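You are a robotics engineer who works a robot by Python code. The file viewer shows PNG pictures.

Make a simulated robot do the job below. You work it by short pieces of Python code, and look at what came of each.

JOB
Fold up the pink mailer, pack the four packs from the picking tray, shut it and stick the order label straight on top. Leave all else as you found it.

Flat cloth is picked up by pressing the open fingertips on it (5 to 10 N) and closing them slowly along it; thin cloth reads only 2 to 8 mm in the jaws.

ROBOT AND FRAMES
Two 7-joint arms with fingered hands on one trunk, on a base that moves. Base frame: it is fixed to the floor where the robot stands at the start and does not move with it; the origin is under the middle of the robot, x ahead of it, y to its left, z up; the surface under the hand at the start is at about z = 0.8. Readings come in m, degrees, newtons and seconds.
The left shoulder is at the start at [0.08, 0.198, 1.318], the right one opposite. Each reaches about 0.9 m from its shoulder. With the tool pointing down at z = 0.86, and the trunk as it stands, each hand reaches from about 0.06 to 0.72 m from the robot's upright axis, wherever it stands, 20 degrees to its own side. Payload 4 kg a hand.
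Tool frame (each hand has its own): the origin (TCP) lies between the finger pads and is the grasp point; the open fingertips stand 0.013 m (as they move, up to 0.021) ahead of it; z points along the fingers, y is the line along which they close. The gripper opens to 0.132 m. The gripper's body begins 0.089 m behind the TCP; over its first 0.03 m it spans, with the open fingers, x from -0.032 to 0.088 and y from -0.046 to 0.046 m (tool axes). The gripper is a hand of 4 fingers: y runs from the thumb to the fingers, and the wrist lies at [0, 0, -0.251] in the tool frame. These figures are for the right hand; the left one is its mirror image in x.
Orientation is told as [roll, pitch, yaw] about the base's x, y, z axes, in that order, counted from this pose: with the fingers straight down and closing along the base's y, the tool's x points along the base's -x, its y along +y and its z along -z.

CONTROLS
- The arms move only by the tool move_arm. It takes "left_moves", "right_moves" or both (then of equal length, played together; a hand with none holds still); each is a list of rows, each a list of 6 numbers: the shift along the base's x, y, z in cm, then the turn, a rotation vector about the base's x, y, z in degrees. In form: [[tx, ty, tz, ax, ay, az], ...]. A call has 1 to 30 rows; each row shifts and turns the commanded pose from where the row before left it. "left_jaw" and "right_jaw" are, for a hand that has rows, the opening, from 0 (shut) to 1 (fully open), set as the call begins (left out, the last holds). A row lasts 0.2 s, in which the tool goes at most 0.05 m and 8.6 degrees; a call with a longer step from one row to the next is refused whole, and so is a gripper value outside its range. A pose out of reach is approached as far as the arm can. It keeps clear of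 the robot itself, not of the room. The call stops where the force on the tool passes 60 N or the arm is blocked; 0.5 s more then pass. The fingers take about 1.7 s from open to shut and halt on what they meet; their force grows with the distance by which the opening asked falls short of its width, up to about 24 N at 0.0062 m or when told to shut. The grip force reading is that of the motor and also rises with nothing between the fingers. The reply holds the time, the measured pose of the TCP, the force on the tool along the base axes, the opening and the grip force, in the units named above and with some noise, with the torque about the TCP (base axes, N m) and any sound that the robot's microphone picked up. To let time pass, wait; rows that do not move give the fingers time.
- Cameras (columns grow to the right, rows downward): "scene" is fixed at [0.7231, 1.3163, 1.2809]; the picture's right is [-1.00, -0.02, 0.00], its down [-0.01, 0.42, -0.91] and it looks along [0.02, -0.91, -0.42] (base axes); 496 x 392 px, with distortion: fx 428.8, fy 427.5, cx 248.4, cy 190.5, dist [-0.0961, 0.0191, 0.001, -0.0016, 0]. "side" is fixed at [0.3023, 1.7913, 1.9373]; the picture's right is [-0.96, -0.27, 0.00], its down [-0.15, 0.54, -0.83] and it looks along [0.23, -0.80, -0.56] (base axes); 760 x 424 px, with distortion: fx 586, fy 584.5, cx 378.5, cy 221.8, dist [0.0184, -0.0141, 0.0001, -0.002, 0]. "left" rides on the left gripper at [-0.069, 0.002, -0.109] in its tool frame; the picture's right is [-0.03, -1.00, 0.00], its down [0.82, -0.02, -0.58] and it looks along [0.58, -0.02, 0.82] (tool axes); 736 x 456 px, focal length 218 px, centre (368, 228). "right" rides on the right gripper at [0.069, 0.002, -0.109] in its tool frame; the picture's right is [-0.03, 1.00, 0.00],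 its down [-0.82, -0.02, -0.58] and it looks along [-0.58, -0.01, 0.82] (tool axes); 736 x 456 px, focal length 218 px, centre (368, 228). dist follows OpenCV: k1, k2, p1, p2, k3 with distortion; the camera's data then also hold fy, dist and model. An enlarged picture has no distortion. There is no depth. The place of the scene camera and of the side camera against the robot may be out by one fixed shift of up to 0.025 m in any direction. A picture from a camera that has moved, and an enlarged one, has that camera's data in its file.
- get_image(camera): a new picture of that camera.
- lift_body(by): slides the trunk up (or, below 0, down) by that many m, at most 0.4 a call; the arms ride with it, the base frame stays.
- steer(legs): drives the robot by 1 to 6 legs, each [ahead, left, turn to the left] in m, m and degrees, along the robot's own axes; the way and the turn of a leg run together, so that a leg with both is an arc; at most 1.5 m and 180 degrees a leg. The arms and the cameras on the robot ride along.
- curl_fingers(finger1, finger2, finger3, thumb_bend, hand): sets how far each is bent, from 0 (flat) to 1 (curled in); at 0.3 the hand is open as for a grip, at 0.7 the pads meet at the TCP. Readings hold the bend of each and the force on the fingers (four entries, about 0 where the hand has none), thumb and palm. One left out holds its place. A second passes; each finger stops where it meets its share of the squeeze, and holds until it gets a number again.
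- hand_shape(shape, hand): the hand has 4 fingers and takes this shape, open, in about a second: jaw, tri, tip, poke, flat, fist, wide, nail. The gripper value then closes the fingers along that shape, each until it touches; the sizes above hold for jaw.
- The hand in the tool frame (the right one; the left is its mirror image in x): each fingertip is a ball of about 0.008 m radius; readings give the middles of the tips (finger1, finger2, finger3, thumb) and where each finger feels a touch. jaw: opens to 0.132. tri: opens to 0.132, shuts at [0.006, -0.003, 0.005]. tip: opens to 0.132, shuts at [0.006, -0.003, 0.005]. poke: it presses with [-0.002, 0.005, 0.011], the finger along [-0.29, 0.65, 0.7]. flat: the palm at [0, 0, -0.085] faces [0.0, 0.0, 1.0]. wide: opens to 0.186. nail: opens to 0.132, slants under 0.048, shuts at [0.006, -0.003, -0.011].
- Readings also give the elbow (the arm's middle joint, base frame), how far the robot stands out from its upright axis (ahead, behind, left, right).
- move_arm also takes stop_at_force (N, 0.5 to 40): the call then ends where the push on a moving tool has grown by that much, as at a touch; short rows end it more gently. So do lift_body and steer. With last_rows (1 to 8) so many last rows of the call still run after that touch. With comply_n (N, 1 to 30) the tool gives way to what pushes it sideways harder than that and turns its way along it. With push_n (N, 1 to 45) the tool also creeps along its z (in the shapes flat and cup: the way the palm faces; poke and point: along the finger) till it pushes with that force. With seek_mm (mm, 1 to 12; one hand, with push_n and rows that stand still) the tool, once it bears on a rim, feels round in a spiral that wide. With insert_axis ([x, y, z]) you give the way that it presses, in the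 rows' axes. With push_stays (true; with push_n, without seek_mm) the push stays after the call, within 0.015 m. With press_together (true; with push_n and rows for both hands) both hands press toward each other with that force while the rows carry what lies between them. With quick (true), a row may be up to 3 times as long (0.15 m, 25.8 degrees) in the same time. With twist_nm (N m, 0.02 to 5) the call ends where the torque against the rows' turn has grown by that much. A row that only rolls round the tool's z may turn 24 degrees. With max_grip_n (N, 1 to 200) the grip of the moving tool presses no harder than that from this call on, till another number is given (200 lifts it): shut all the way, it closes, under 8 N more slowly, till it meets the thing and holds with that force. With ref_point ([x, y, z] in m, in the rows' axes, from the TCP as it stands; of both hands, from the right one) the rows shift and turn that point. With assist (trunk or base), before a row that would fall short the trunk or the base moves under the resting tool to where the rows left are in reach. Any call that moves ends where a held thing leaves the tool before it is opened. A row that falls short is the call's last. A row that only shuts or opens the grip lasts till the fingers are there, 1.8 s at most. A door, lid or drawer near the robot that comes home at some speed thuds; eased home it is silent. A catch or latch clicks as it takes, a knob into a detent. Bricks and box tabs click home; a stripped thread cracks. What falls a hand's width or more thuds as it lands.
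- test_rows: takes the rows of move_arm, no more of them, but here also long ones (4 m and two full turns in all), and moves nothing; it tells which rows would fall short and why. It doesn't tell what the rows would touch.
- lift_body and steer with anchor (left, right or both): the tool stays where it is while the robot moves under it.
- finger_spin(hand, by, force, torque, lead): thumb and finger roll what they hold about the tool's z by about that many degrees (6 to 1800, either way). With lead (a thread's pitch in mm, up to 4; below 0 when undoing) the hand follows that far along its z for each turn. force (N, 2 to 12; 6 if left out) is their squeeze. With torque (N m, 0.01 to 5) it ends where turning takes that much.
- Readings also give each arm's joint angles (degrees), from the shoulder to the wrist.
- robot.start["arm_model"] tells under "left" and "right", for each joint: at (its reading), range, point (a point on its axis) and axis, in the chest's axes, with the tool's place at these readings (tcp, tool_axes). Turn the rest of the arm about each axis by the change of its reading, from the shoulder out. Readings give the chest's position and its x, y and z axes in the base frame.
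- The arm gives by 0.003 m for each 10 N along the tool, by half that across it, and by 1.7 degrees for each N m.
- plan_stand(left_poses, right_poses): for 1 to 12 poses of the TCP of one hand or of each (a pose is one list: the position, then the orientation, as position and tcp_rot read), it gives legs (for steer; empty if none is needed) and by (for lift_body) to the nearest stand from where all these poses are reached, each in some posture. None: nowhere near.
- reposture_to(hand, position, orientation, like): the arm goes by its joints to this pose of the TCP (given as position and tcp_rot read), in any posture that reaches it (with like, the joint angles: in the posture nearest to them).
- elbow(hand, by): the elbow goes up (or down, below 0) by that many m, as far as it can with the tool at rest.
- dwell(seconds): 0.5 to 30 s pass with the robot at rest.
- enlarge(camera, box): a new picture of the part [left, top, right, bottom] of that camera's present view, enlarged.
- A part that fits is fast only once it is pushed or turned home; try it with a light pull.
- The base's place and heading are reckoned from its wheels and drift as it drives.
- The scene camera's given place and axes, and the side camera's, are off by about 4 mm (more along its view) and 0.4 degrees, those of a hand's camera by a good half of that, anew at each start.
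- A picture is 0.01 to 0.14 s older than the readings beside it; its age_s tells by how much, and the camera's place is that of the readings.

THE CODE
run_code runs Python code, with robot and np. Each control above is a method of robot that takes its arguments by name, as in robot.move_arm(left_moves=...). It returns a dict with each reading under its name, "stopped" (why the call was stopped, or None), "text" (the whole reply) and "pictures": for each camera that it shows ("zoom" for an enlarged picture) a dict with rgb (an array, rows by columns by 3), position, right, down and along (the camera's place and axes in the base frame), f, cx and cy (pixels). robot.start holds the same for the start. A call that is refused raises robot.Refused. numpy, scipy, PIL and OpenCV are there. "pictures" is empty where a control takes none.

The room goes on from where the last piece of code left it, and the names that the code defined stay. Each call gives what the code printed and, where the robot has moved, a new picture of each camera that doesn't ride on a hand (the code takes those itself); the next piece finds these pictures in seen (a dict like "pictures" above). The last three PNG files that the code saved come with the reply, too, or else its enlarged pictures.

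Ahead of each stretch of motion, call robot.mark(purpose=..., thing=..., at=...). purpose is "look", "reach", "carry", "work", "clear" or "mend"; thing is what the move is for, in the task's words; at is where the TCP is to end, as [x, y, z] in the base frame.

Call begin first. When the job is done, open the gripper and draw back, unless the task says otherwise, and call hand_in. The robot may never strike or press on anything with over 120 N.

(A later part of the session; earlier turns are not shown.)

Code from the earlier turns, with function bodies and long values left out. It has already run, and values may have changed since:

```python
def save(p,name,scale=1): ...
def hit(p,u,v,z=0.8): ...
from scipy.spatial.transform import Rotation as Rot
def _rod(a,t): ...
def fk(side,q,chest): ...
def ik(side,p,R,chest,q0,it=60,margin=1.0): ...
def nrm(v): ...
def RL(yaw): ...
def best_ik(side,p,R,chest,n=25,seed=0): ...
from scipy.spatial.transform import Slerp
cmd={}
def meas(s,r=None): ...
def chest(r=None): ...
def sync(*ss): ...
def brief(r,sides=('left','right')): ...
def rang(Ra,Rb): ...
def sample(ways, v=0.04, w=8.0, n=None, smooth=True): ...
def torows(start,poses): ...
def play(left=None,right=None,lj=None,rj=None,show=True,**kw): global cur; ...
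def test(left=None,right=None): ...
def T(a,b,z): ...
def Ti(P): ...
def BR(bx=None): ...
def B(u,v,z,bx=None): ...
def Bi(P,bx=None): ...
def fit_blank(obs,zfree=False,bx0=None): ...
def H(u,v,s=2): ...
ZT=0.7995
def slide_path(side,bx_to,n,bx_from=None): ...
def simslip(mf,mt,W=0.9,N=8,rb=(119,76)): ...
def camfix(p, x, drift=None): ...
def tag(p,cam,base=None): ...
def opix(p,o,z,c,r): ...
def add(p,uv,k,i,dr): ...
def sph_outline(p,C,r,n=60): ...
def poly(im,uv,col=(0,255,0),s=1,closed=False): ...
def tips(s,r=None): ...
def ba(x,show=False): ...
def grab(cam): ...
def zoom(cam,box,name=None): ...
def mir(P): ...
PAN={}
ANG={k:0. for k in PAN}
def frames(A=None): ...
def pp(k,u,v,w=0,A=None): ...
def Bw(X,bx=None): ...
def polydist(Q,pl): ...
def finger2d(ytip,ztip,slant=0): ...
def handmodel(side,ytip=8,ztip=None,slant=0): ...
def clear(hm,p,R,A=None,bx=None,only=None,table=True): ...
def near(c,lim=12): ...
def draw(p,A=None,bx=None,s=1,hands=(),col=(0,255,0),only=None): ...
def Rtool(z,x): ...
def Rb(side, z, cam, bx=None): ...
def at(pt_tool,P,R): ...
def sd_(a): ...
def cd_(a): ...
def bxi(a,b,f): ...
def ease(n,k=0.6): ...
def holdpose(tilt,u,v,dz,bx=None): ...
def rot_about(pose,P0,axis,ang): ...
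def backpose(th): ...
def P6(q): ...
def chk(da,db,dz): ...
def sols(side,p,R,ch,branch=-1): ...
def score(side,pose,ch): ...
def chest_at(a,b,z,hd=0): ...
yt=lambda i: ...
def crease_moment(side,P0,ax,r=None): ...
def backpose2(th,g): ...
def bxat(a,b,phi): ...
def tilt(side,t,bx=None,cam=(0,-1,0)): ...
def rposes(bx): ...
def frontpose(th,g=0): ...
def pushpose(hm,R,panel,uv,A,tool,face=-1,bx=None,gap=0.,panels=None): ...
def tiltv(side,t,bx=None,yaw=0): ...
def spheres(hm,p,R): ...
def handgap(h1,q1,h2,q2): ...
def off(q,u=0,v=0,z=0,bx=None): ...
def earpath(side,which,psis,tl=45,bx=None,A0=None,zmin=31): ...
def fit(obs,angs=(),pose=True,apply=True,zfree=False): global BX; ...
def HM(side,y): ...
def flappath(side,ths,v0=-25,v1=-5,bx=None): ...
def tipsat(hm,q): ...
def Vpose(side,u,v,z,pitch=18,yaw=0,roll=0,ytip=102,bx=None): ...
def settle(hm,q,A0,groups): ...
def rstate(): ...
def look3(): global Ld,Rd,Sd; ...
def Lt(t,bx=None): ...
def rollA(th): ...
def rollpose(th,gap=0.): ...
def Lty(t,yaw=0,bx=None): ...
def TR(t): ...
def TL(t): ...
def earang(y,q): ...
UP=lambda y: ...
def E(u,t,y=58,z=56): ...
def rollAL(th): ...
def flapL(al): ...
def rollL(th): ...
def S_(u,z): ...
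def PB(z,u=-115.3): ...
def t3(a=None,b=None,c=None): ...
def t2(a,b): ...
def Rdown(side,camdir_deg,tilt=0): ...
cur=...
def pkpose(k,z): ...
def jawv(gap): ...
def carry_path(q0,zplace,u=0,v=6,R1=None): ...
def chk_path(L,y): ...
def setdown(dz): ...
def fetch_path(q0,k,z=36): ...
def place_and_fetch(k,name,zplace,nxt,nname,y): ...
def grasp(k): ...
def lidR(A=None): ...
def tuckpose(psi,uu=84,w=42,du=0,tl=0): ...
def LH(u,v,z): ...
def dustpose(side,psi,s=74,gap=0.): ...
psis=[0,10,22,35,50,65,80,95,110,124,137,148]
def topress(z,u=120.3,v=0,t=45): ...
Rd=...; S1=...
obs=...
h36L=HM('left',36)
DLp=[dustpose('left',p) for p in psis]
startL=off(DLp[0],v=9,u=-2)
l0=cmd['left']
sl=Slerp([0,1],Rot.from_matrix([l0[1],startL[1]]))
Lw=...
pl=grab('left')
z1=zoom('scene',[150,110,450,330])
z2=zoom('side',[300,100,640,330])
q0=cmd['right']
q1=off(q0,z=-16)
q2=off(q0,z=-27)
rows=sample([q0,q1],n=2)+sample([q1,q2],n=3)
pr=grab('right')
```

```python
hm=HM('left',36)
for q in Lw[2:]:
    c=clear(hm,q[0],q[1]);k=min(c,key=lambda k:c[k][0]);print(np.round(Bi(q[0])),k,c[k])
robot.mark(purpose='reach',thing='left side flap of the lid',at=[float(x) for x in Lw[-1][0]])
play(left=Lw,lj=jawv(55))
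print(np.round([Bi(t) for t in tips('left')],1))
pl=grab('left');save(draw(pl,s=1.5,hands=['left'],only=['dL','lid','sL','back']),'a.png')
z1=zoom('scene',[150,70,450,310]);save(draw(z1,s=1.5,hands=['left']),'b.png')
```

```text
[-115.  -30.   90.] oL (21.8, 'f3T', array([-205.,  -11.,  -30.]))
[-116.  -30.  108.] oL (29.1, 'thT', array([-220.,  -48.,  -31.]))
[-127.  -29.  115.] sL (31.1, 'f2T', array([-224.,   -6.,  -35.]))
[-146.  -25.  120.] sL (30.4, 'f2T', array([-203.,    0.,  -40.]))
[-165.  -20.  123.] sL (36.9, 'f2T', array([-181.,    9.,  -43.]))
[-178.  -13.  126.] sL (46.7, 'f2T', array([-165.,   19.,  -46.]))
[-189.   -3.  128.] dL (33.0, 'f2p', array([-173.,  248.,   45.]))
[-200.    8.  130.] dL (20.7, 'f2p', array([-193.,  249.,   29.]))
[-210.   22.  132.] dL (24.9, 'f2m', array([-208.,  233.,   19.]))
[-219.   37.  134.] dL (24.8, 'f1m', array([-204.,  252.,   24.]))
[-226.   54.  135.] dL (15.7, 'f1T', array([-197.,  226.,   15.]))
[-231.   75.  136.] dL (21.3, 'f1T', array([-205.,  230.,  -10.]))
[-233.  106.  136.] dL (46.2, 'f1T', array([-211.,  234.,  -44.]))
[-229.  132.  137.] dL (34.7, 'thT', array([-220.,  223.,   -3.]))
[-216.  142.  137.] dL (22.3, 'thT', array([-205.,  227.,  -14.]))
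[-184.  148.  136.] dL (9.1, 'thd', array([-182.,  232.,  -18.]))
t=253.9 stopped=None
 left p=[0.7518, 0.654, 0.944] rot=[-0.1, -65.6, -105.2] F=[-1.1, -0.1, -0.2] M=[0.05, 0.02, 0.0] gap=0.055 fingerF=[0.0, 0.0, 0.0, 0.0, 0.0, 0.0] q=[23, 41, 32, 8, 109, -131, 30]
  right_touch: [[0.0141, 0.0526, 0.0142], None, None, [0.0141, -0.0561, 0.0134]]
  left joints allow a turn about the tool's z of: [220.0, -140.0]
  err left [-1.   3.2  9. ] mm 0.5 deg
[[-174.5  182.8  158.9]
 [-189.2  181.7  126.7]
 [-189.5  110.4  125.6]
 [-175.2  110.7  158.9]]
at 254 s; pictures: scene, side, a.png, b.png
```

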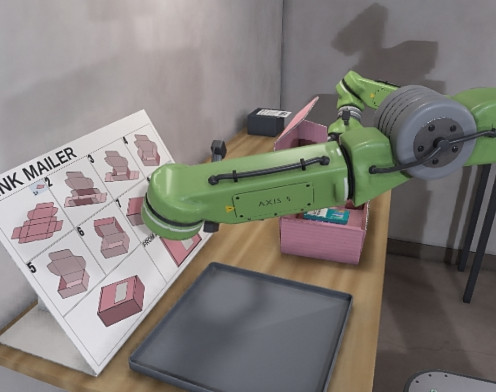

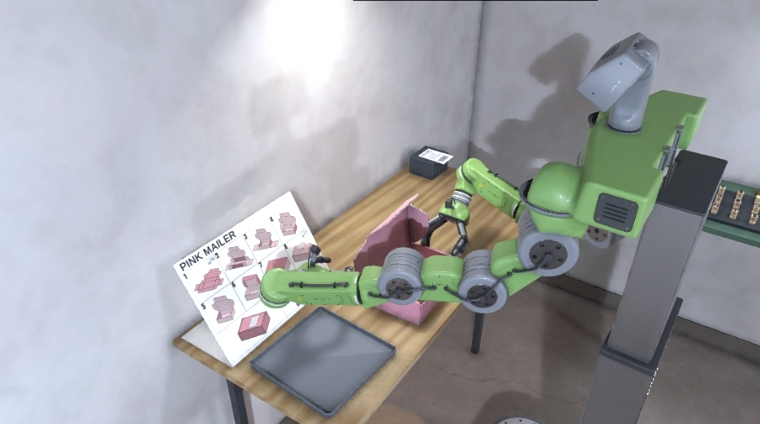

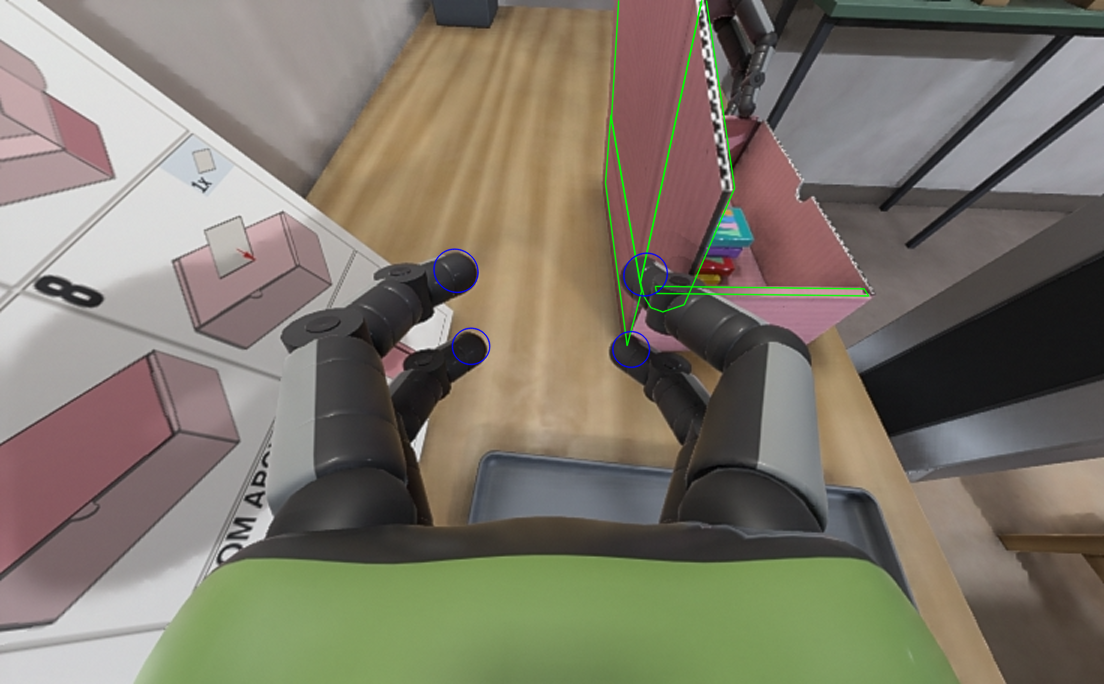

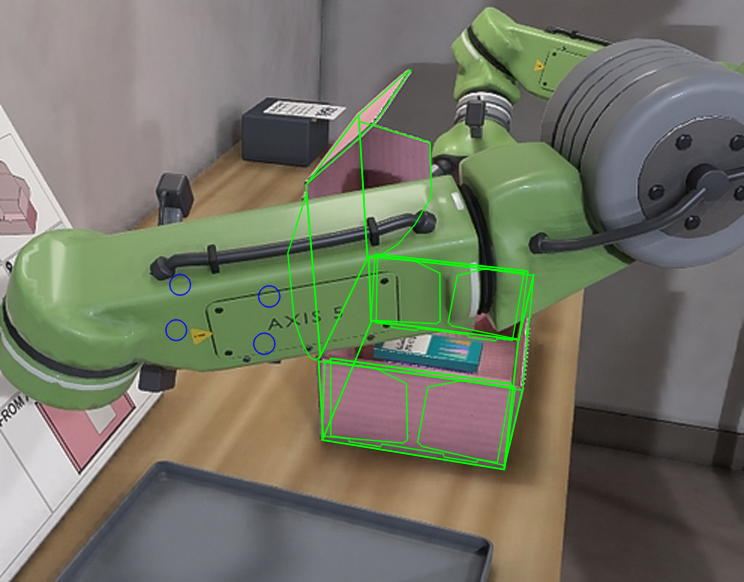

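```python
sync('left')
robot.mark(purpose='work',thing='left side flap of the lid (fold in)',at=[float(x) for x in DLp[-1][0]])
play(left=DLp)
print(np.round([Bi(t) for t in tips('left')],1))
print(np.round([Bi(t) for t in tips('right')],1),cur['right_wrist_force'])
pl=grab('left');A=dict(dL=148);save(draw(pl,A,s=1.5,hands=['left'],only=['dL','lid','sL','back']),'a.png')
pr=grab('right');save(draw(pr,A,s=1.5,hands=['right'],only=['sR','dL','lid']),'b.png')
```

```text
t=256.8 stopped=None
 left p=[0.6729, 0.5665, 0.9388] rot=[0.5, -66.2, -105.4] F=[-0.5, 2.1, 0.0] M=[0.01, -0.01, -0.06] gap=0.056 fingerF=[0.1, 0.0, 0.0, 0.0, 1.7, 0.0] q=[14, 8, 56, 28, 110, -125, 40]
  left_touch: [None, None, None, [-0.018, -0.0306, 0.009]]
  right_touch: [[0.0134, 0.0529, 0.0138], None, None, [0.0133, -0.0554, 0.0133]]
  left joints allow a turn about the tool's z of: [230.0, -140.0]
  err left [ 2.3 -0.2 -1.5] mm 0.3 deg
[[-69.9 129.4 153.9]
 [-84.2 128.3 121.6]
 [-84.1  57.  120.2]
 [-70.3  56.1 153.3]]
[[123.5  45.3  89.6]
 [148.   43.3  64.1]
 [147.1 -56.   63.1]
 [122.2 -55.9  90.2]] [-5.5, 0.4, 24.5]
at 257 s; pictures: scene, side, a.png, b.png
```

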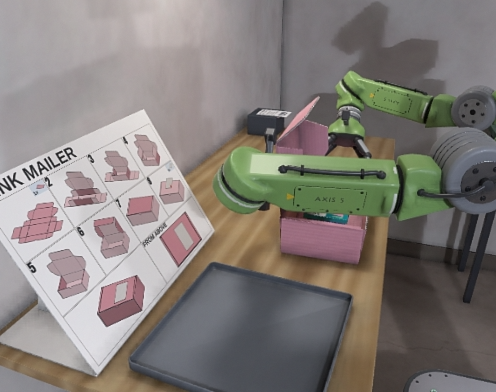

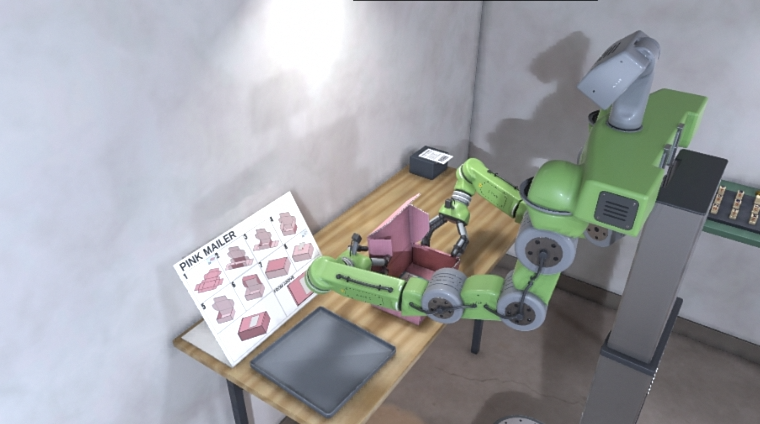

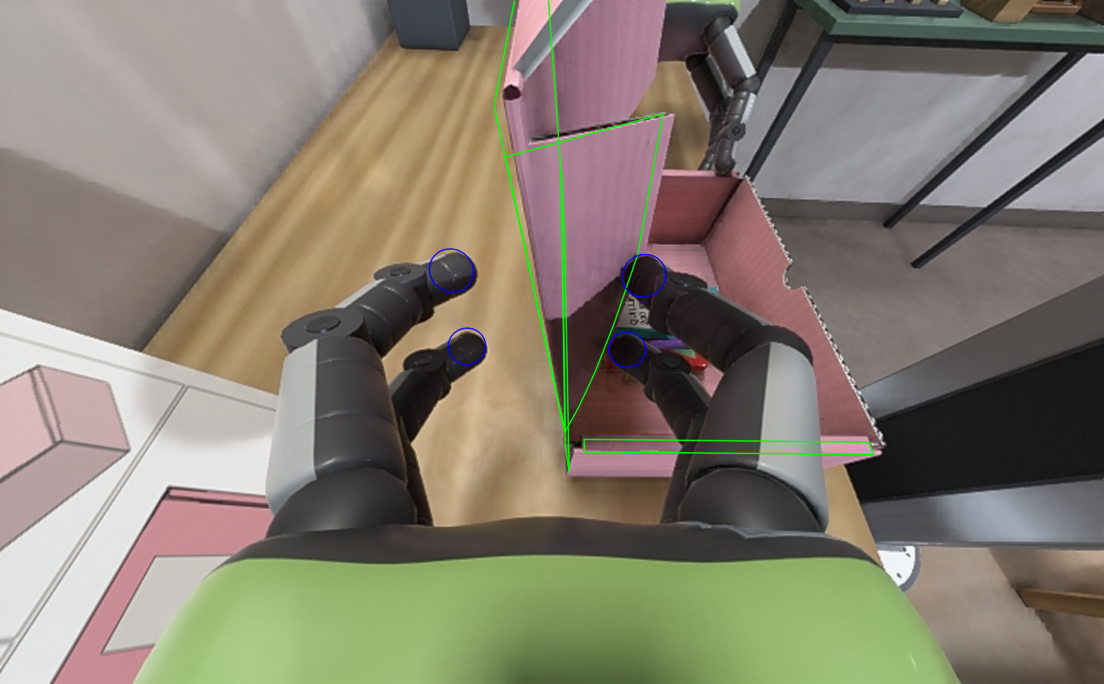

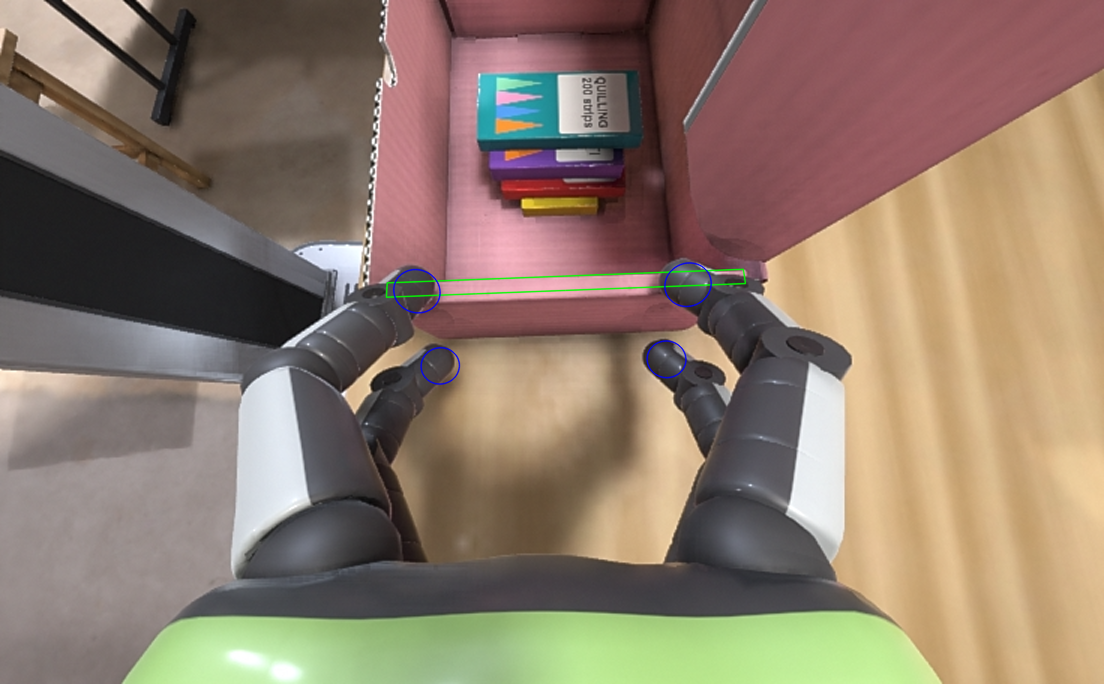

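```python
q0=cmd['left'];q1=off(q0,u=2,v=-4)
rows=sample([q0,q1],n=3)+[q1]*5
robot.mark(purpose='work',thing='left side flap of the lid (set the crease)',at=[float(x) for x in q1[0]])
play(left=rows,lj=jawv(5),max_grip_n=9)
print(np.round([Bi(t) for t in tips('left')],1))
pl=grab('left');A=dict(dL=173);save(draw(pl,A,s=1.5,hands=['left'],only=['dL','lid','sL','back']),'a.png')
```

```text
t=258.9 stopped=None
 left p=[0.6677, 0.5655, 0.9376] rot=[0.0, -66.1, -104.9] F=[-1.5, -2.0, -0.2] M=[0.08, 0.08, 0.03] gap=0.021 fingerF=[2.9, 2.8, 6.6, 0.0, 0.0, 0.0] q=[14, 6, 57, 29, 110, -125, 41]
  left_mean force: [-1.07, -0.85, -0.8]
  left_touch: [[-0.0196, -0.0001, 0.0024], [0.0183, -0.0014, 0.0014], [0.018, -0.0081, 0.0053], None]
  right_mean force: [-4.26, 1.62, 24.42]
  right_touch: [[0.0148, 0.0528, 0.0143], None, None, [0.0141, -0.0564, 0.0134]]
  left joints allow a turn about the tool's z of: [230.0, -140.0]
  err left [ 1.5 -0.3 -2.7] mm 0.2 deg
[[-70.9  94.5 154. ]
 [-85.   93.4 120.6]
 [-82.6  74.7 120.2]
 [-71.1  71.  153.5]]
at 259 s; pictures: scene, side, a.png
```

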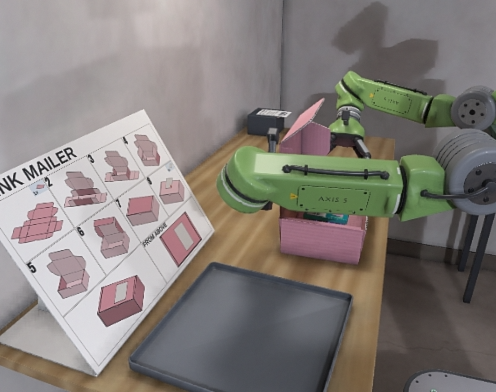

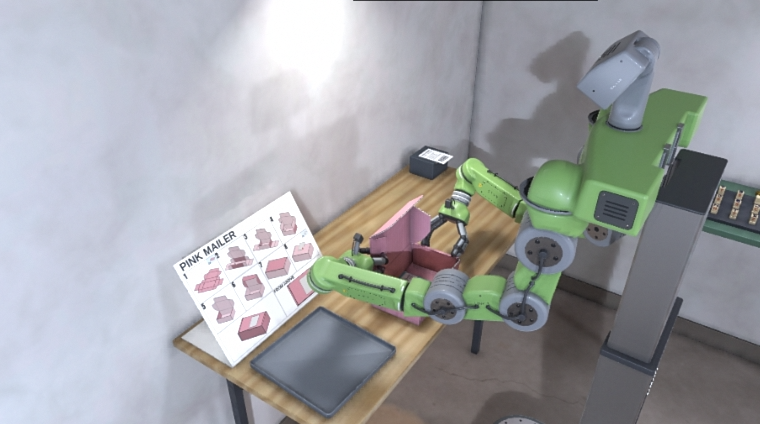

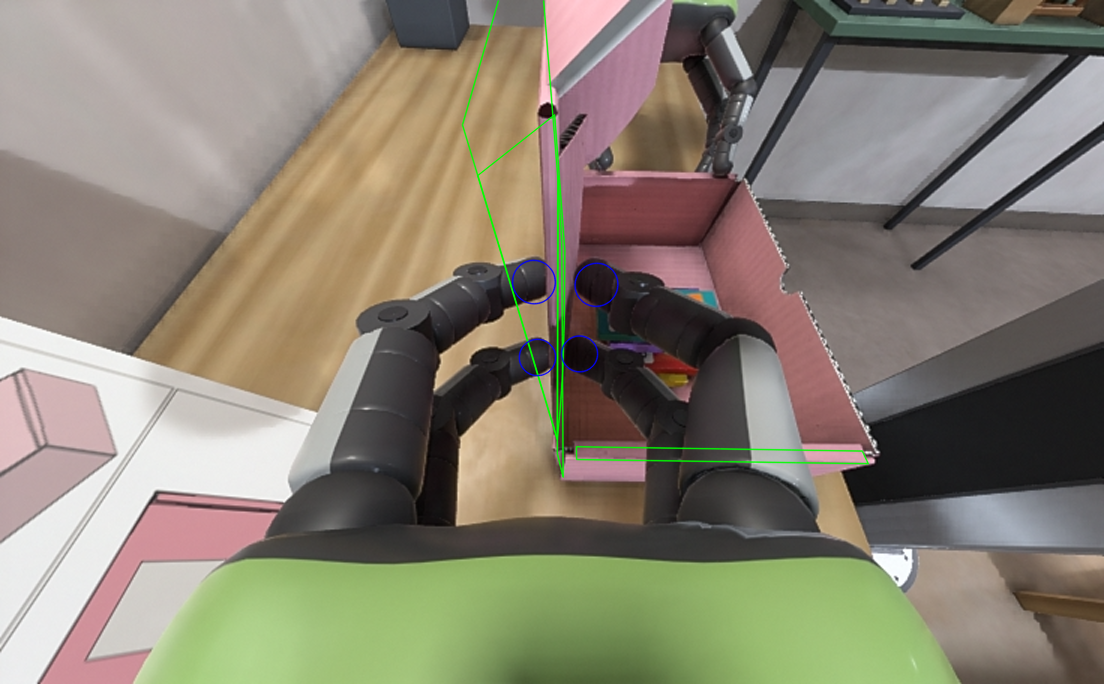

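```python
zl=zoom('left',[300,20,460,180])
ims=[]
for a in (165,170,175):
    A=dict(dL=a,lid=5.5);ims.append(draw(zl,A,s=1,hands=['left'],only=['dL','lid']))
save(np.hstack(ims),'a.png')
print(zl['rgb'].shape)
```

```text
(456, 736, 3)
at 261 s; pictures: none, as the robot has not moved
```

View a.png

```text
The path a.png is not an absolute path, it should start with `/`. Maybe you meant /a.png?
```

```python
zl=zoom('left',[290,30,470,250])
A=dict(dL=172,lid=5.5)
save(np.hstack([zl['rgb'],draw(zl,A,s=1,hands=['left'],only=['dL','lid'])]),'a2.png')
```

```text
at 263 s; pictures: a2.png
```

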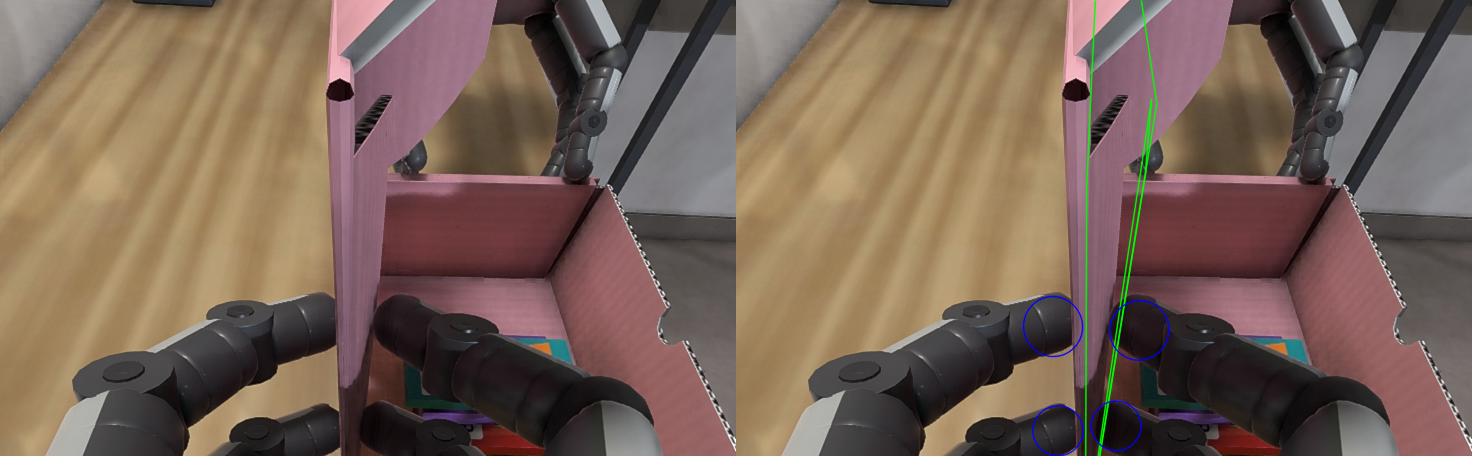

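```python
obs=[(zl,np.array([340,90.]),'lid',(-110,303.5,0)),(zl,np.array([386,97.]),'dL',(-177.5,273.3,0))]
ANG['dL']=172;ANG['lid']=5
bx,A=fit(obs,angs=('lid','dL'),pose=False,apply=False)
save(draw(zl,A,s=1.5,hands=['left'],only=['dL','lid']),'a2.png')
cur=robot.dwell(seconds=0.5) if False else cur
```

```text
box [132.2 274.6] phi -2.3 moved [0. 0.] 0.0 deg  {'lid': 2.8, 'dL': 172.7} res [ 0.   1.   0.  -0.2]
at 263 s; pictures: a2.png
```

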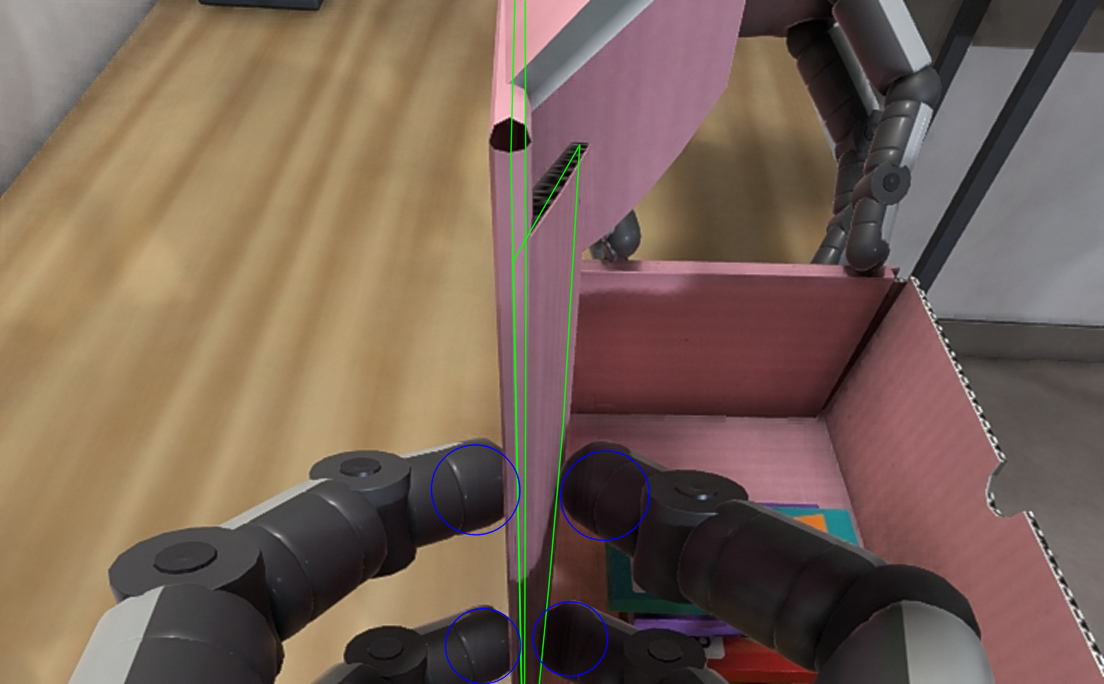

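```python
from scipy.optimize import brentq
ANG['dL']=88;ANG['lid']=-1.3
GAP=55;hmL=HM('left',(GAP+16)/2)
def lidA(eps,psi): return dict(lid=180-ANG['back']-eps,tuck=psi,dL=88,dR=88)
def lidpose(eps,psi,uK=-80,wF=42,tilt=25,az=0,gK=0,gF=0,D=GAP+16):
    A=lidA(eps,psi);Fm=frames(A)
    zd=np.array([cd_(tilt),sd_(tilt)*sd_(az),-sd_(tilt)*cd_(az)])   # az>0: wrist towards the front
    Fp=Fm['tuck'][0]@np.array([0,303.5+wF,-9.5-gF])+Fm['tuck'][1]
    def yv(s):
        K=Fm['lid'][0]@np.array([0,153+s,-9.5-gK])+Fm['lid'][1];d=K-Fp;d[0]=-(d[1]*zd[1]+d[2]*zd[2])/zd[0];return K,d
    s=brentq(lambda s:np.linalg.norm(yv(s)[1])-D,40,152);K,y=yv(s);y=y/np.linalg.norm(y);K[0]=uK
    R=BR()@np.c_[np.cross(y,zd),y,zd]
    return at([18,D/2,5],Bw(K),R),s
def mins(q,A,hm=None,n=3):
    c=clear(hm or hmL,q[0],q[1],A);return [(k,c[k][0],c[k][1]) for k in sorted(c,key=lambda k:c[k][0])[:n]]
for eps,psi in [(96,50),(80,52),(70,64),(60,77),(50,90),(38,104),(28,105),(21,105)]:
    q,s=lidpose(eps,psi,uK=-76)
    T_=np.round([Bi(q[0]+q[1]@np.array(t)/1000) for t in ([18,35.5,5],[18,-35.5,5],[0,0,-251])])
    print(eps,psi,'s %.0f'%s,T_.tolist(),mins(q,lidA(eps,psi),n=4))
print(cmd['left'][1].T@BR())
S,lab=hmL;print(sorted(set(lab)))
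```

```text
96 50 s 130 [[-76.0, 106.0, 206.0], [-49.0, 77.0, 264.0], [-291.0, 108.0, 350.0]] [('lid', -0.2, 'f2m'), ('tuck', -0.0, 'f3T'), ('dL', 2.9, 'f2m'), ('back', 121.9, 'f2T')]
80 52 s 128 [[-76.0, 70.0, 205.0], [-53.0, 24.0, 254.0], [-292.0, 61.0, 348.0]] [('lid', 0.0, 'f2T'), ('tuck', 0.0, 'f3T'), ('dL', 6.6, 'f2m'), ('back', 119.6, 'f2T')]
70 64 s 124 [[-76.0, 50.0, 197.0], [-59.0, -9.0, 233.0], [-293.0, 30.0, 337.0]] [('lid', 0.0, 'f2T'), ('tuck', 0.0, 'f3T'), ('dL', 9.1, 'f2m'), ('sL', 114.5, 'f2d')]
60 77 s 118 [[-76.0, 32.0, 185.0], [-67.0, -35.0, 205.0], [-296.0, 4.0, 318.0]] [('lid', -0.0, 'f2T'), ('tuck', 0.0, 'f3T'), ('dL', 11.4, 'f2m'), ('sL', 102.8, 'f2d')]
50 90 s 111 [[-76.0, 19.0, 169.0], [-74.0, -52.0, 173.0], [-299.0, -15.0, 296.0]] [('lid', -0.0, 'f2T'), ('tuck', -0.0, 'f3T'), ('dL', 12.9, 'f2m'), ('sL', 88.2, 'f2d')]
38 104 s 102 [[-76.0, 8.0, 148.0], [-82.0, -61.0, 136.0], [-303.0, -30.0, 266.0]] [('lid', 0.0, 'f2T'), ('tuck', 0.0, 'f3T'), ('dL', 14.4, 'f2m'), ('front', 53.4, 'f3T')]
28 105 s 102 [[-76.0, -3.0, 134.0], [-87.0, -68.0, 110.0], [-307.0, -43.0, 245.0]] [('lid', -0.0, 'f2T'), ('tuck', 0.0, 'f3T'), ('dL', 14.7, 'f3m'), ('front', 26.2, 'f3T')]
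21 105 s 104 [[-76.0, -10.0, 124.0], [-91.0, -71.0, 91.0], [-309.0, -50.0, 230.0]] [('lid', -0.0, 'f2T'), ('tuck', -0.0, 'f3T'), ('sL', 8.4, 'f3d'), ('front', 8.5, 'f3T')]
[[-0.4067  0.     -0.9135]
 [-0.      1.      0.    ]
 [ 0.9135  0.     -0.4067]]
[np.str_('cam'), np.str_('f1T'), np.str_('f1d'), np.str_('f1m'), np.str_('f1p'), np.str_('f2T'), np.str_('f2d'), np.str_('f2m'), np.str_('f2p'), np.str_('f3T'), np.str_('f3d'), np.str_('f3m'), np.str_('f3p'), np.str_('palm'), np.str_('plug'), np.str_('thT'), np.str_('thd'), np.str_('thm'), np.str_('thp'), np.str_('wrist')]
at 263 s; pictures: none, as the robot has not moved
```

```python
q0=cmd['left']
qs,_=lidpose(96,50,uK=-74,gK=5,gF=5)
def mix(a,b,f): 
    return (a[0]*(1-f)+b[0]*f,Slerp([0,1],Rot.from_matrix([a[1],b[1]]))(f).as_matrix())
def P_(u,v,z,R): return (B(u,v,z),R)
Rr=lambda f: mix(q0,qs,f)[1]
print(np.round(Bi(qs[0])),np.round(Bi(q0[0])))
Wd=[q0,P_(-84,86,141,Rr(0)),P_(-105,80,144,Rr(0)),P_(-135,78,158,Rr(0.1)),P_(-147,84,195,Rr(0.5)),P_(-135,98,232,Rr(0.92)),P_(-100,104,238,Rr(1)),qs]
Wp=[q0]+sample(Wd,v=0.028,w=7.5)
for q in Wp:
    print(np.round(Bi(q[0])),mins(q,lidA(96.3,50.5),n=3))
sched=[(96,50),(88,50),(80,52),(70,64),(60,77),(50,90),(44,98),(38,104),(28,105),(21,105)]
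Cl=[lidpose(e,p,uK=-74)[0] for e,p in sched]
r=test(left=Wp+sample([qs]+Cl,v=0.02,w=6))
```

```text
[-62. 112. 248.] [-79.  87. 141.]
[-79.  87. 141.] [('dL', -9.9, 'thm'), ('lid', 21.0, 'f1T'), ('tuck', 37.1, 'cam')]
[-106.   80.  144.] [('dL', -8.8, 'thd'), ('lid', 13.7, 'f1T'), ('sL', 37.6, 'f3T')]
[-133.   78.  156.] [('dL', -1.5, 'thT'), ('lid', 15.7, 'f1T'), ('sL', 53.8, 'f3T')]
[-140.   79.  167.] [('dL', 3.8, 'thT'), ('lid', 23.0, 'f1T'), ('tuck', 53.2, 'f1T')]
[-144.   81.  178.] [('dL', 6.4, 'thT'), ('lid', 28.6, 'f1T'), ('tuck', 45.6, 'thT')]
[-146.   83.  189.] [('dL', 8.1, 'thT'), ('lid', 32.9, 'f1T'), ('tuck', 34.2, 'thT')]
[-147.   85.  199.] [('dL', 13.7, 'thT'), ('tuck', 23.0, 'thT'), ('lid', 28.6, 'thT')]
[-146.   89.  211.] [('tuck', 13.2, 'thT'), ('dL', 17.3, 'f3T'), ('lid', 23.8, 'thT')]
[-143.   94.  222.] [('tuck', 9.7, 'thT'), ('dL', 20.9, 'f3T'), ('lid', 24.8, 'thT')]
[-137.   97.  230.] [('tuck', 13.6, 'f3T'), ('dL', 26.9, 'f3T'), ('lid', 29.6, 'thT')]
[-117.  101.  236.] [('tuck', -7.1, 'f3d'), ('dL', 10.5, 'f2T'), ('lid', 11.5, 'f2T')]
[-88. 106. 241.] [('tuck', -4.5, 'f3T'), ('lid', -0.4, 'f2T'), ('dL', 1.2, 'f2d')]
[-62. 112. 248.] [('lid', 4.2, 'f2m'), ('tuck', 4.6, 'f3T'), ('dL', 7.6, 'f2m')]
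every row is in reach
left fingertips at the last pose, as now bent (base frame): [[0.531, 0.591, 0.936], [0.552, 0.599, 0.907], [0.536, 0.605, 0.898], [0.513, 0.601, 0.925]]
at 265 s; pictures: scene, side
```

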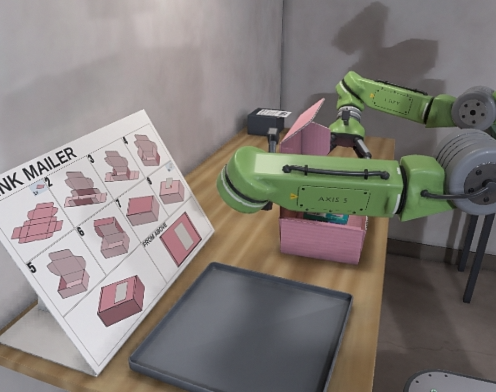

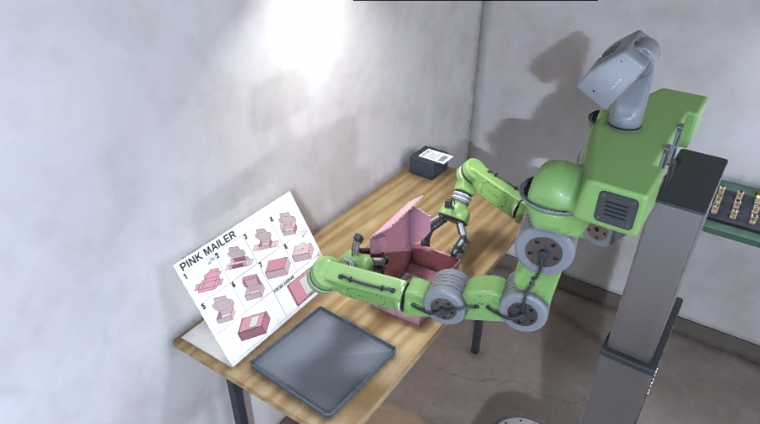

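```python
qs,_=lidpose(96,50,uK=-76,gK=7,gF=7,wF=38)
Rr=lambda f: mix(q0,qs,f)[1]
print(np.round(Bi(qs[0])))
vS,zS=Bi(qs[0])[1:]
Wd=[q0,P_(-86,85,141,Rr(0)),P_(-108,79,144,Rr(0)),P_(-141,78,158,Rr(0.1)),P_(-154,88,200,Rr(0.5)),P_(-142,vS-3,zS-4,Rr(0.93)),P_(-105,vS+3,zS+4,Rr(1)),qs]
Wp=[q0]*2+sample(Wd,v=0.028,w=7.5)
ok=True
for i,q in enumerate(Wp):
    m=mins(q,lidA(96.3,50.5),n=2);print(np.round(Bi(q[0])),m)
    if i>5 and m[0][1]<3: ok=False
print(ok)
if ok:
    robot.mark(purpose='reach',thing='lid and its front flap',at=[float(x) for x in qs[0]])
    play(left=Wp,lj=jawv(GAP),max_grip_n=200)
    if cur['stopped']: print('STOP')
    print(np.round([Bi(t) for t in tips('left')],1))
    A=lidA(96.3,50.5)
    pl=grab('left');save(draw(pl,A,s=1.5,hands=['left'],only=['dL','lid','sL','back','tuck','front']),'a.png')
    pr=grab('right');save(draw(pr,A,s=1.5,hands=['right'],only=['sR','dL','dR','lid','sL']),'b.png')
```

```text
[-64. 115. 246.]
[-79.  87. 141.] [('dL', -9.9, 'thm'), ('lid', 21.0, 'f1T')]
[-79.  87. 141.] [('dL', -9.9, 'thm'), ('lid', 21.0, 'f1T')]
[-105.   80.  143.] [('dL', -9.0, 'thm'), ('lid', 13.6, 'f1T')]
[-134.   77.  153.] [('dL', -0.7, 'thT'), ('lid', 15.3, 'f1T')]
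[-144.   80.  164.] [('dL', 8.7, 'thT'), ('lid', 25.8, 'f1T')]
[-149.   82.  176.] [('dL', 11.9, 'thT'), ('lid', 32.6, 'f1T')]
[-152.   84.  187.] [('dL', 13.9, 'thT'), ('lid', 36.1, 'thT')]
[-154.   88.  199.] [('dL', 18.6, 'thT'), ('tuck', 28.5, 'thT')]
[-154.   93.  210.] [('tuck', 21.5, 'thT'), ('dL', 25.6, 'f3T')]
[-153.  101.  222.] [('tuck', 20.6, 'thT'), ('dL', 27.6, 'f3T')]
[-149.  108.  233.] [('tuck', 23.6, 'f3T'), ('dL', 32.1, 'f3T')]
[-142.  112.  241.] [('tuck', 15.7, 'f3T'), ('lid', 33.5, 'f3T')]
[-119.  116.  248.] [('tuck', 8.5, 'f3T'), ('dL', 18.2, 'f2T')]
[-91. 119. 249.] [('lid', 9.3, 'f2T'), ('dL', 10.8, 'f2d')]
[-64. 115. 246.] [('lid', 6.0, 'f2m'), ('tuck', 6.6, 'f3T')]
True
t=270.1 stopped=None
 left p=[0.6917, 0.5383, 1.0415] rot=[-63.1, -21.9, -25.4] F=[-0.6, 0.5, 0.1] M=[0.02, 0.02, 0.03] gap=0.057 fingerF=[0.0, 0.2, 0.1, 0.0, 0.1, 0.1] q=[11, 13, 68, 21, 112, -127, 118]
  right_touch: [[0.014, 0.0525, 0.0139], None, None, [0.0137, -0.0557, 0.0131]]
  left joints allow a turn about the tool's z of: [310.0, -60.0]
  err left [ 2.1 -5.1 -3.6] mm 0.4 deg
[[-66.3 150.2 217.6]
 [-71.4 116.5 204.3]
 [-44.1  87.8 263.2]
 [-36.9 120.2 276.1]]
at 270 s; pictures: scene, side, a.png, b.png
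```

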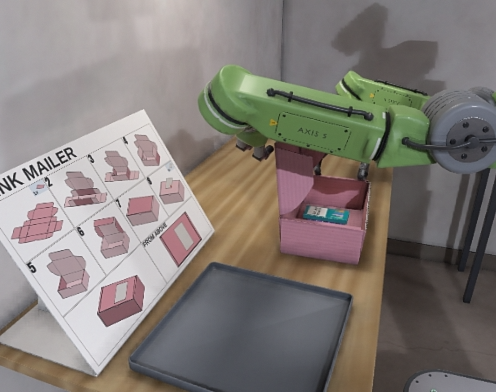

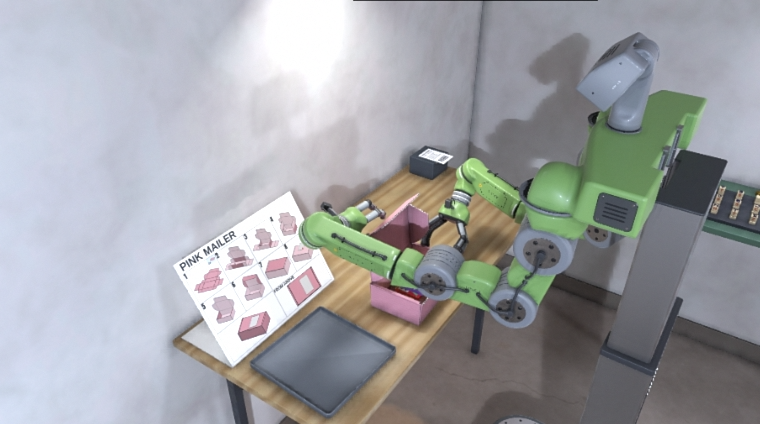

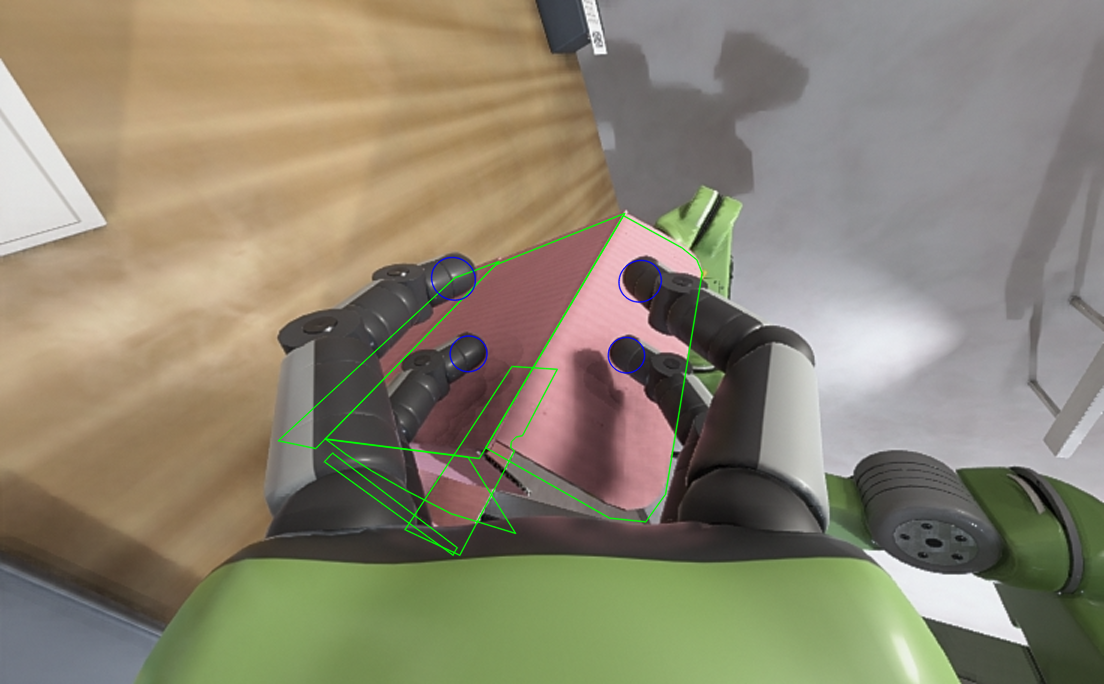

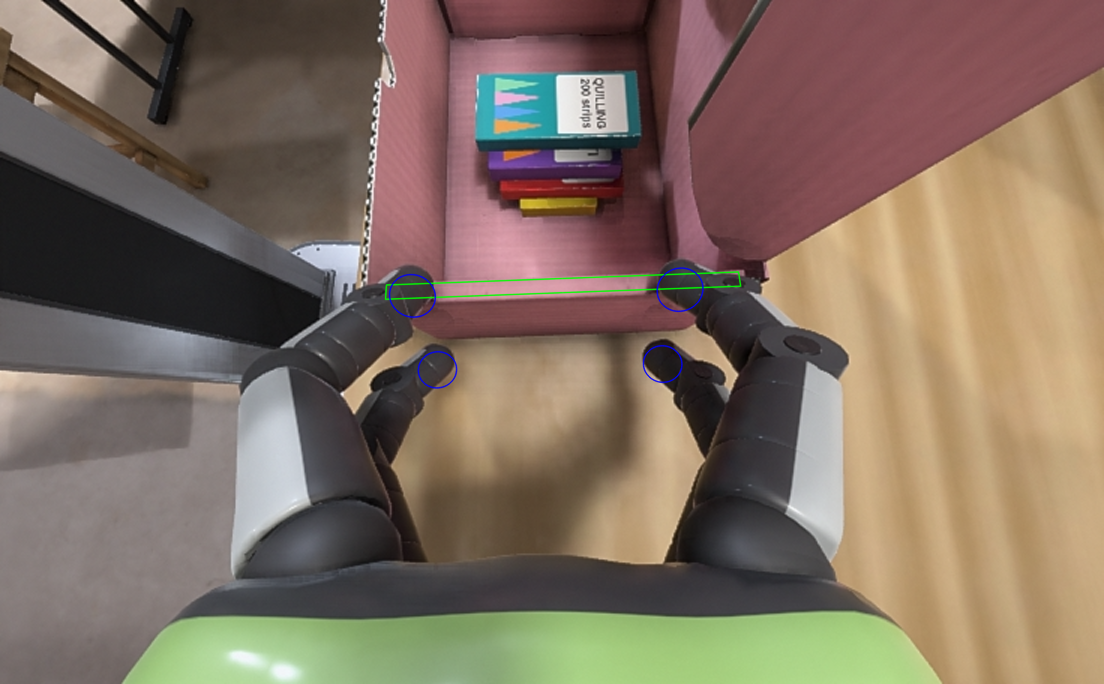

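```python
A=lidA(96.3,50.5)
z1=zoom('scene',[255,120,375,240]);z2=zoom('side',[360,185,470,290]);z3=zoom('right',[410,0,590,200]);z4=zoom('left',[240,260,460,380])
save(np.hstack([z1['rgb'],draw(z1,A,only=['dL','dR','lid','sL','sR','back'])]),'a.png')
save(np.vstack([np.hstack([z2['rgb'],draw(z2,A,only=['dL','dR','lid','sL','sR','back'])])]),'b.png')
save(np.hstack([z3['rgb'],z4['rgb']]),'c.png')
```

```text
at 270 s; pictures: a.png, b.png, c.png
```

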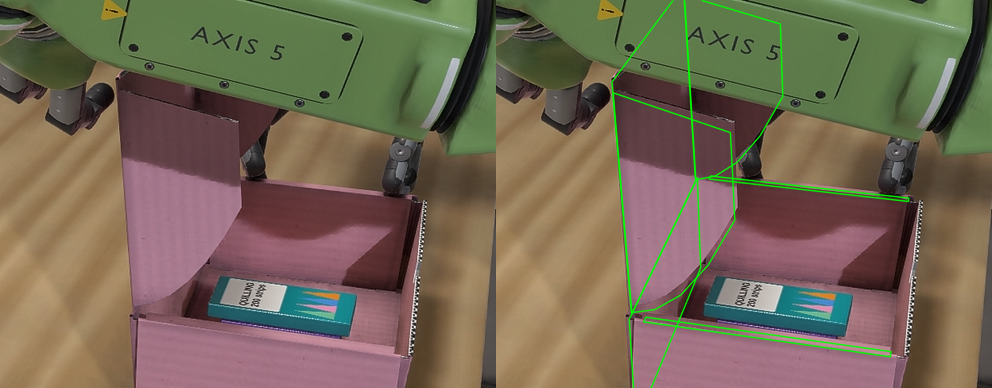

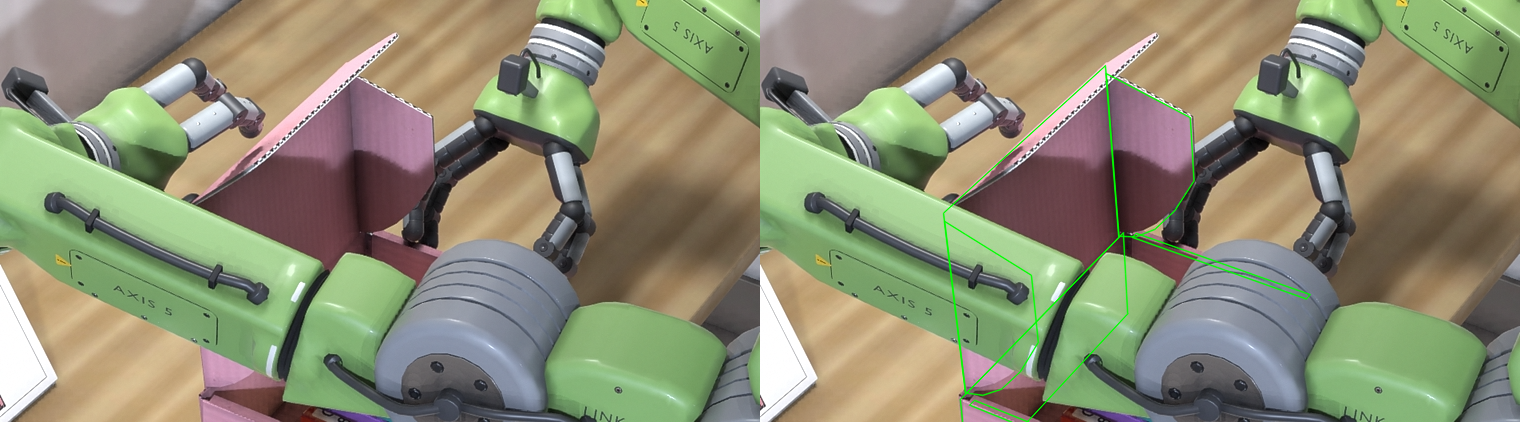

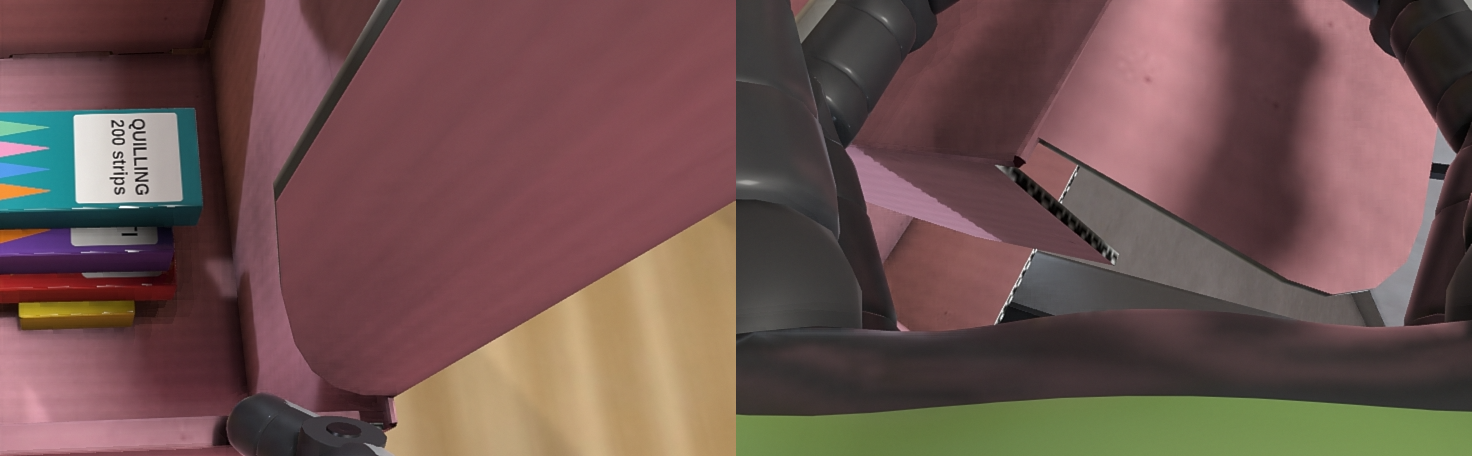

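```python
ANG.update(lidA(96.3,50.5))
N=lambda *a:np.array(a,float)
obs=[(z1,N(238,121),'dL',(-177.5,273.3,0)),(z1,N(241,208),'dL',(-177.5,219,0)),(z1,N(123,91),'dL',(-110,297,0)),
(z4,N(381,258),'dL',(-177.5,273.3,0)),(z4,N(274,170),'dL',(-110,297,0)),(z4,N(284,162),'lid',(-110,303.5,0)),(z4,N(303,141),'tuck',(-105.5,305,0)),(z4,N(594,294),'tuck',(-105.5,356,0)),
(z2,N(433,116),'dR',(177.5,273.3,0)),(z2,N(434,181),'dR',(177.5,219,0)),(z3,N(275,192),'dR',(177.5,219,0)),
(pl,N(626,213)/1.5,'lid',(110,303.5,0))]
bx,A=fit(obs,angs=('lid','dL','dR','tuck'),apply=False)
```

```text
box [133.3 270.8] phi -2.5 moved [3.8 1. ] 0.2 deg  {'lid': -0.3, 'dL': 102.6, 'dR': 90.4, 'tuck': 39.0} res [ 1.   0.4  0.7 -0.4 -0.9 -0.4 -0.2 -0.2 -2.8 -1.  -0.1  0.9  0.3  1.2
 -1.  -1.7 -1.   1.5  0.   0.1 -1.4  3.1 -0.1 -0.4]
at 270 s; pictures: none, as the robot has not moved
```

```python
obs2=[o for i,o in enumerate(obs) if i not in (6,7)]
bx,A=fit(obs2,angs=('lid','dL','dR'),apply=True)
def lidA(eps,psi): return dict(lid=180-ANG['back']-eps,tuck=psi,dL=100,dR=90)
sync('left');q0=cmd['left']
sched=[(94,50),(87,51),(80,54),(70,64),(60,77),(50,90),(44,98),(38,104)]
Cl=[lidpose(e,p,uK=-74,D=72)[0] for e,p in sched]
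rows=sample([q0]+Cl,v=0.015,w=6);print(len(rows))
robot.mark(purpose='work',thing='lid (fold the front flap and close)',at=[float(x) for x in Cl[-1][0]])
play(left=rows)
print(np.round([Bi(t) for t in tips('left')],1),cur['right_wrist_force'])
A=lidA(38,104)
pl=grab('left');save(draw(pl,A,s=1.5,hands=['left'],only=['dL','lid','sL','back','tuck','front']),'a.png')
pr=grab('right');save(draw(pr,A,s=1.5,hands=['right'],only=['sR','dR','lid','sL','tuck','front']),'b.png')
```

```text
box [133.2 270.6] phi -2.5 moved [4.  0.9] 0.2 deg  {'lid': -0.3, 'dL': 102.5, 'dR': 90.5} res [ 1.1  0.4  0.8 -0.4 -0.9 -0.5 -0.2 -0.1 -2.7 -1.1 -0.   0.8 -1.1  1.5
  0.   0.  -1.4  3.  -0.1 -0.5]
14
t=273.4 stopped=None
 left p=[0.5503, 0.5884, 0.9618] rot=[20.1, -63.3, -126.9] F=[-3.9, -1.6, 3.2] M=[-0.04, 0.13, 0.08] gap=0.057 fingerF=[0.0, 1.1, 4.1, 0.1, 0.0, 0.0] q=[16, -27, 70, 60, 119, -136, 50]
  left_touch: [None, [0.0219, 0.031, 0.0067], [0.0219, -0.0318, 0.0065], None]
  right_touch: [[0.0141, 0.0528, 0.0149], None, None, [0.0142, -0.0547, 0.013]]
  left joints allow a turn about the tool's z of: [240.0, -130.0]
  err left [-2.2  2.1  2.6] mm 0.3 deg
[[-61.1   0.6 182.7]
 [-76.4   6.9 149.7]
 [-80.  -65.3 138.3]
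 [-64.6 -70.2 170.1]] [-2.2, 1.6, 22.5]
at 273 s; pictures: scene, side, a.png, b.png
```

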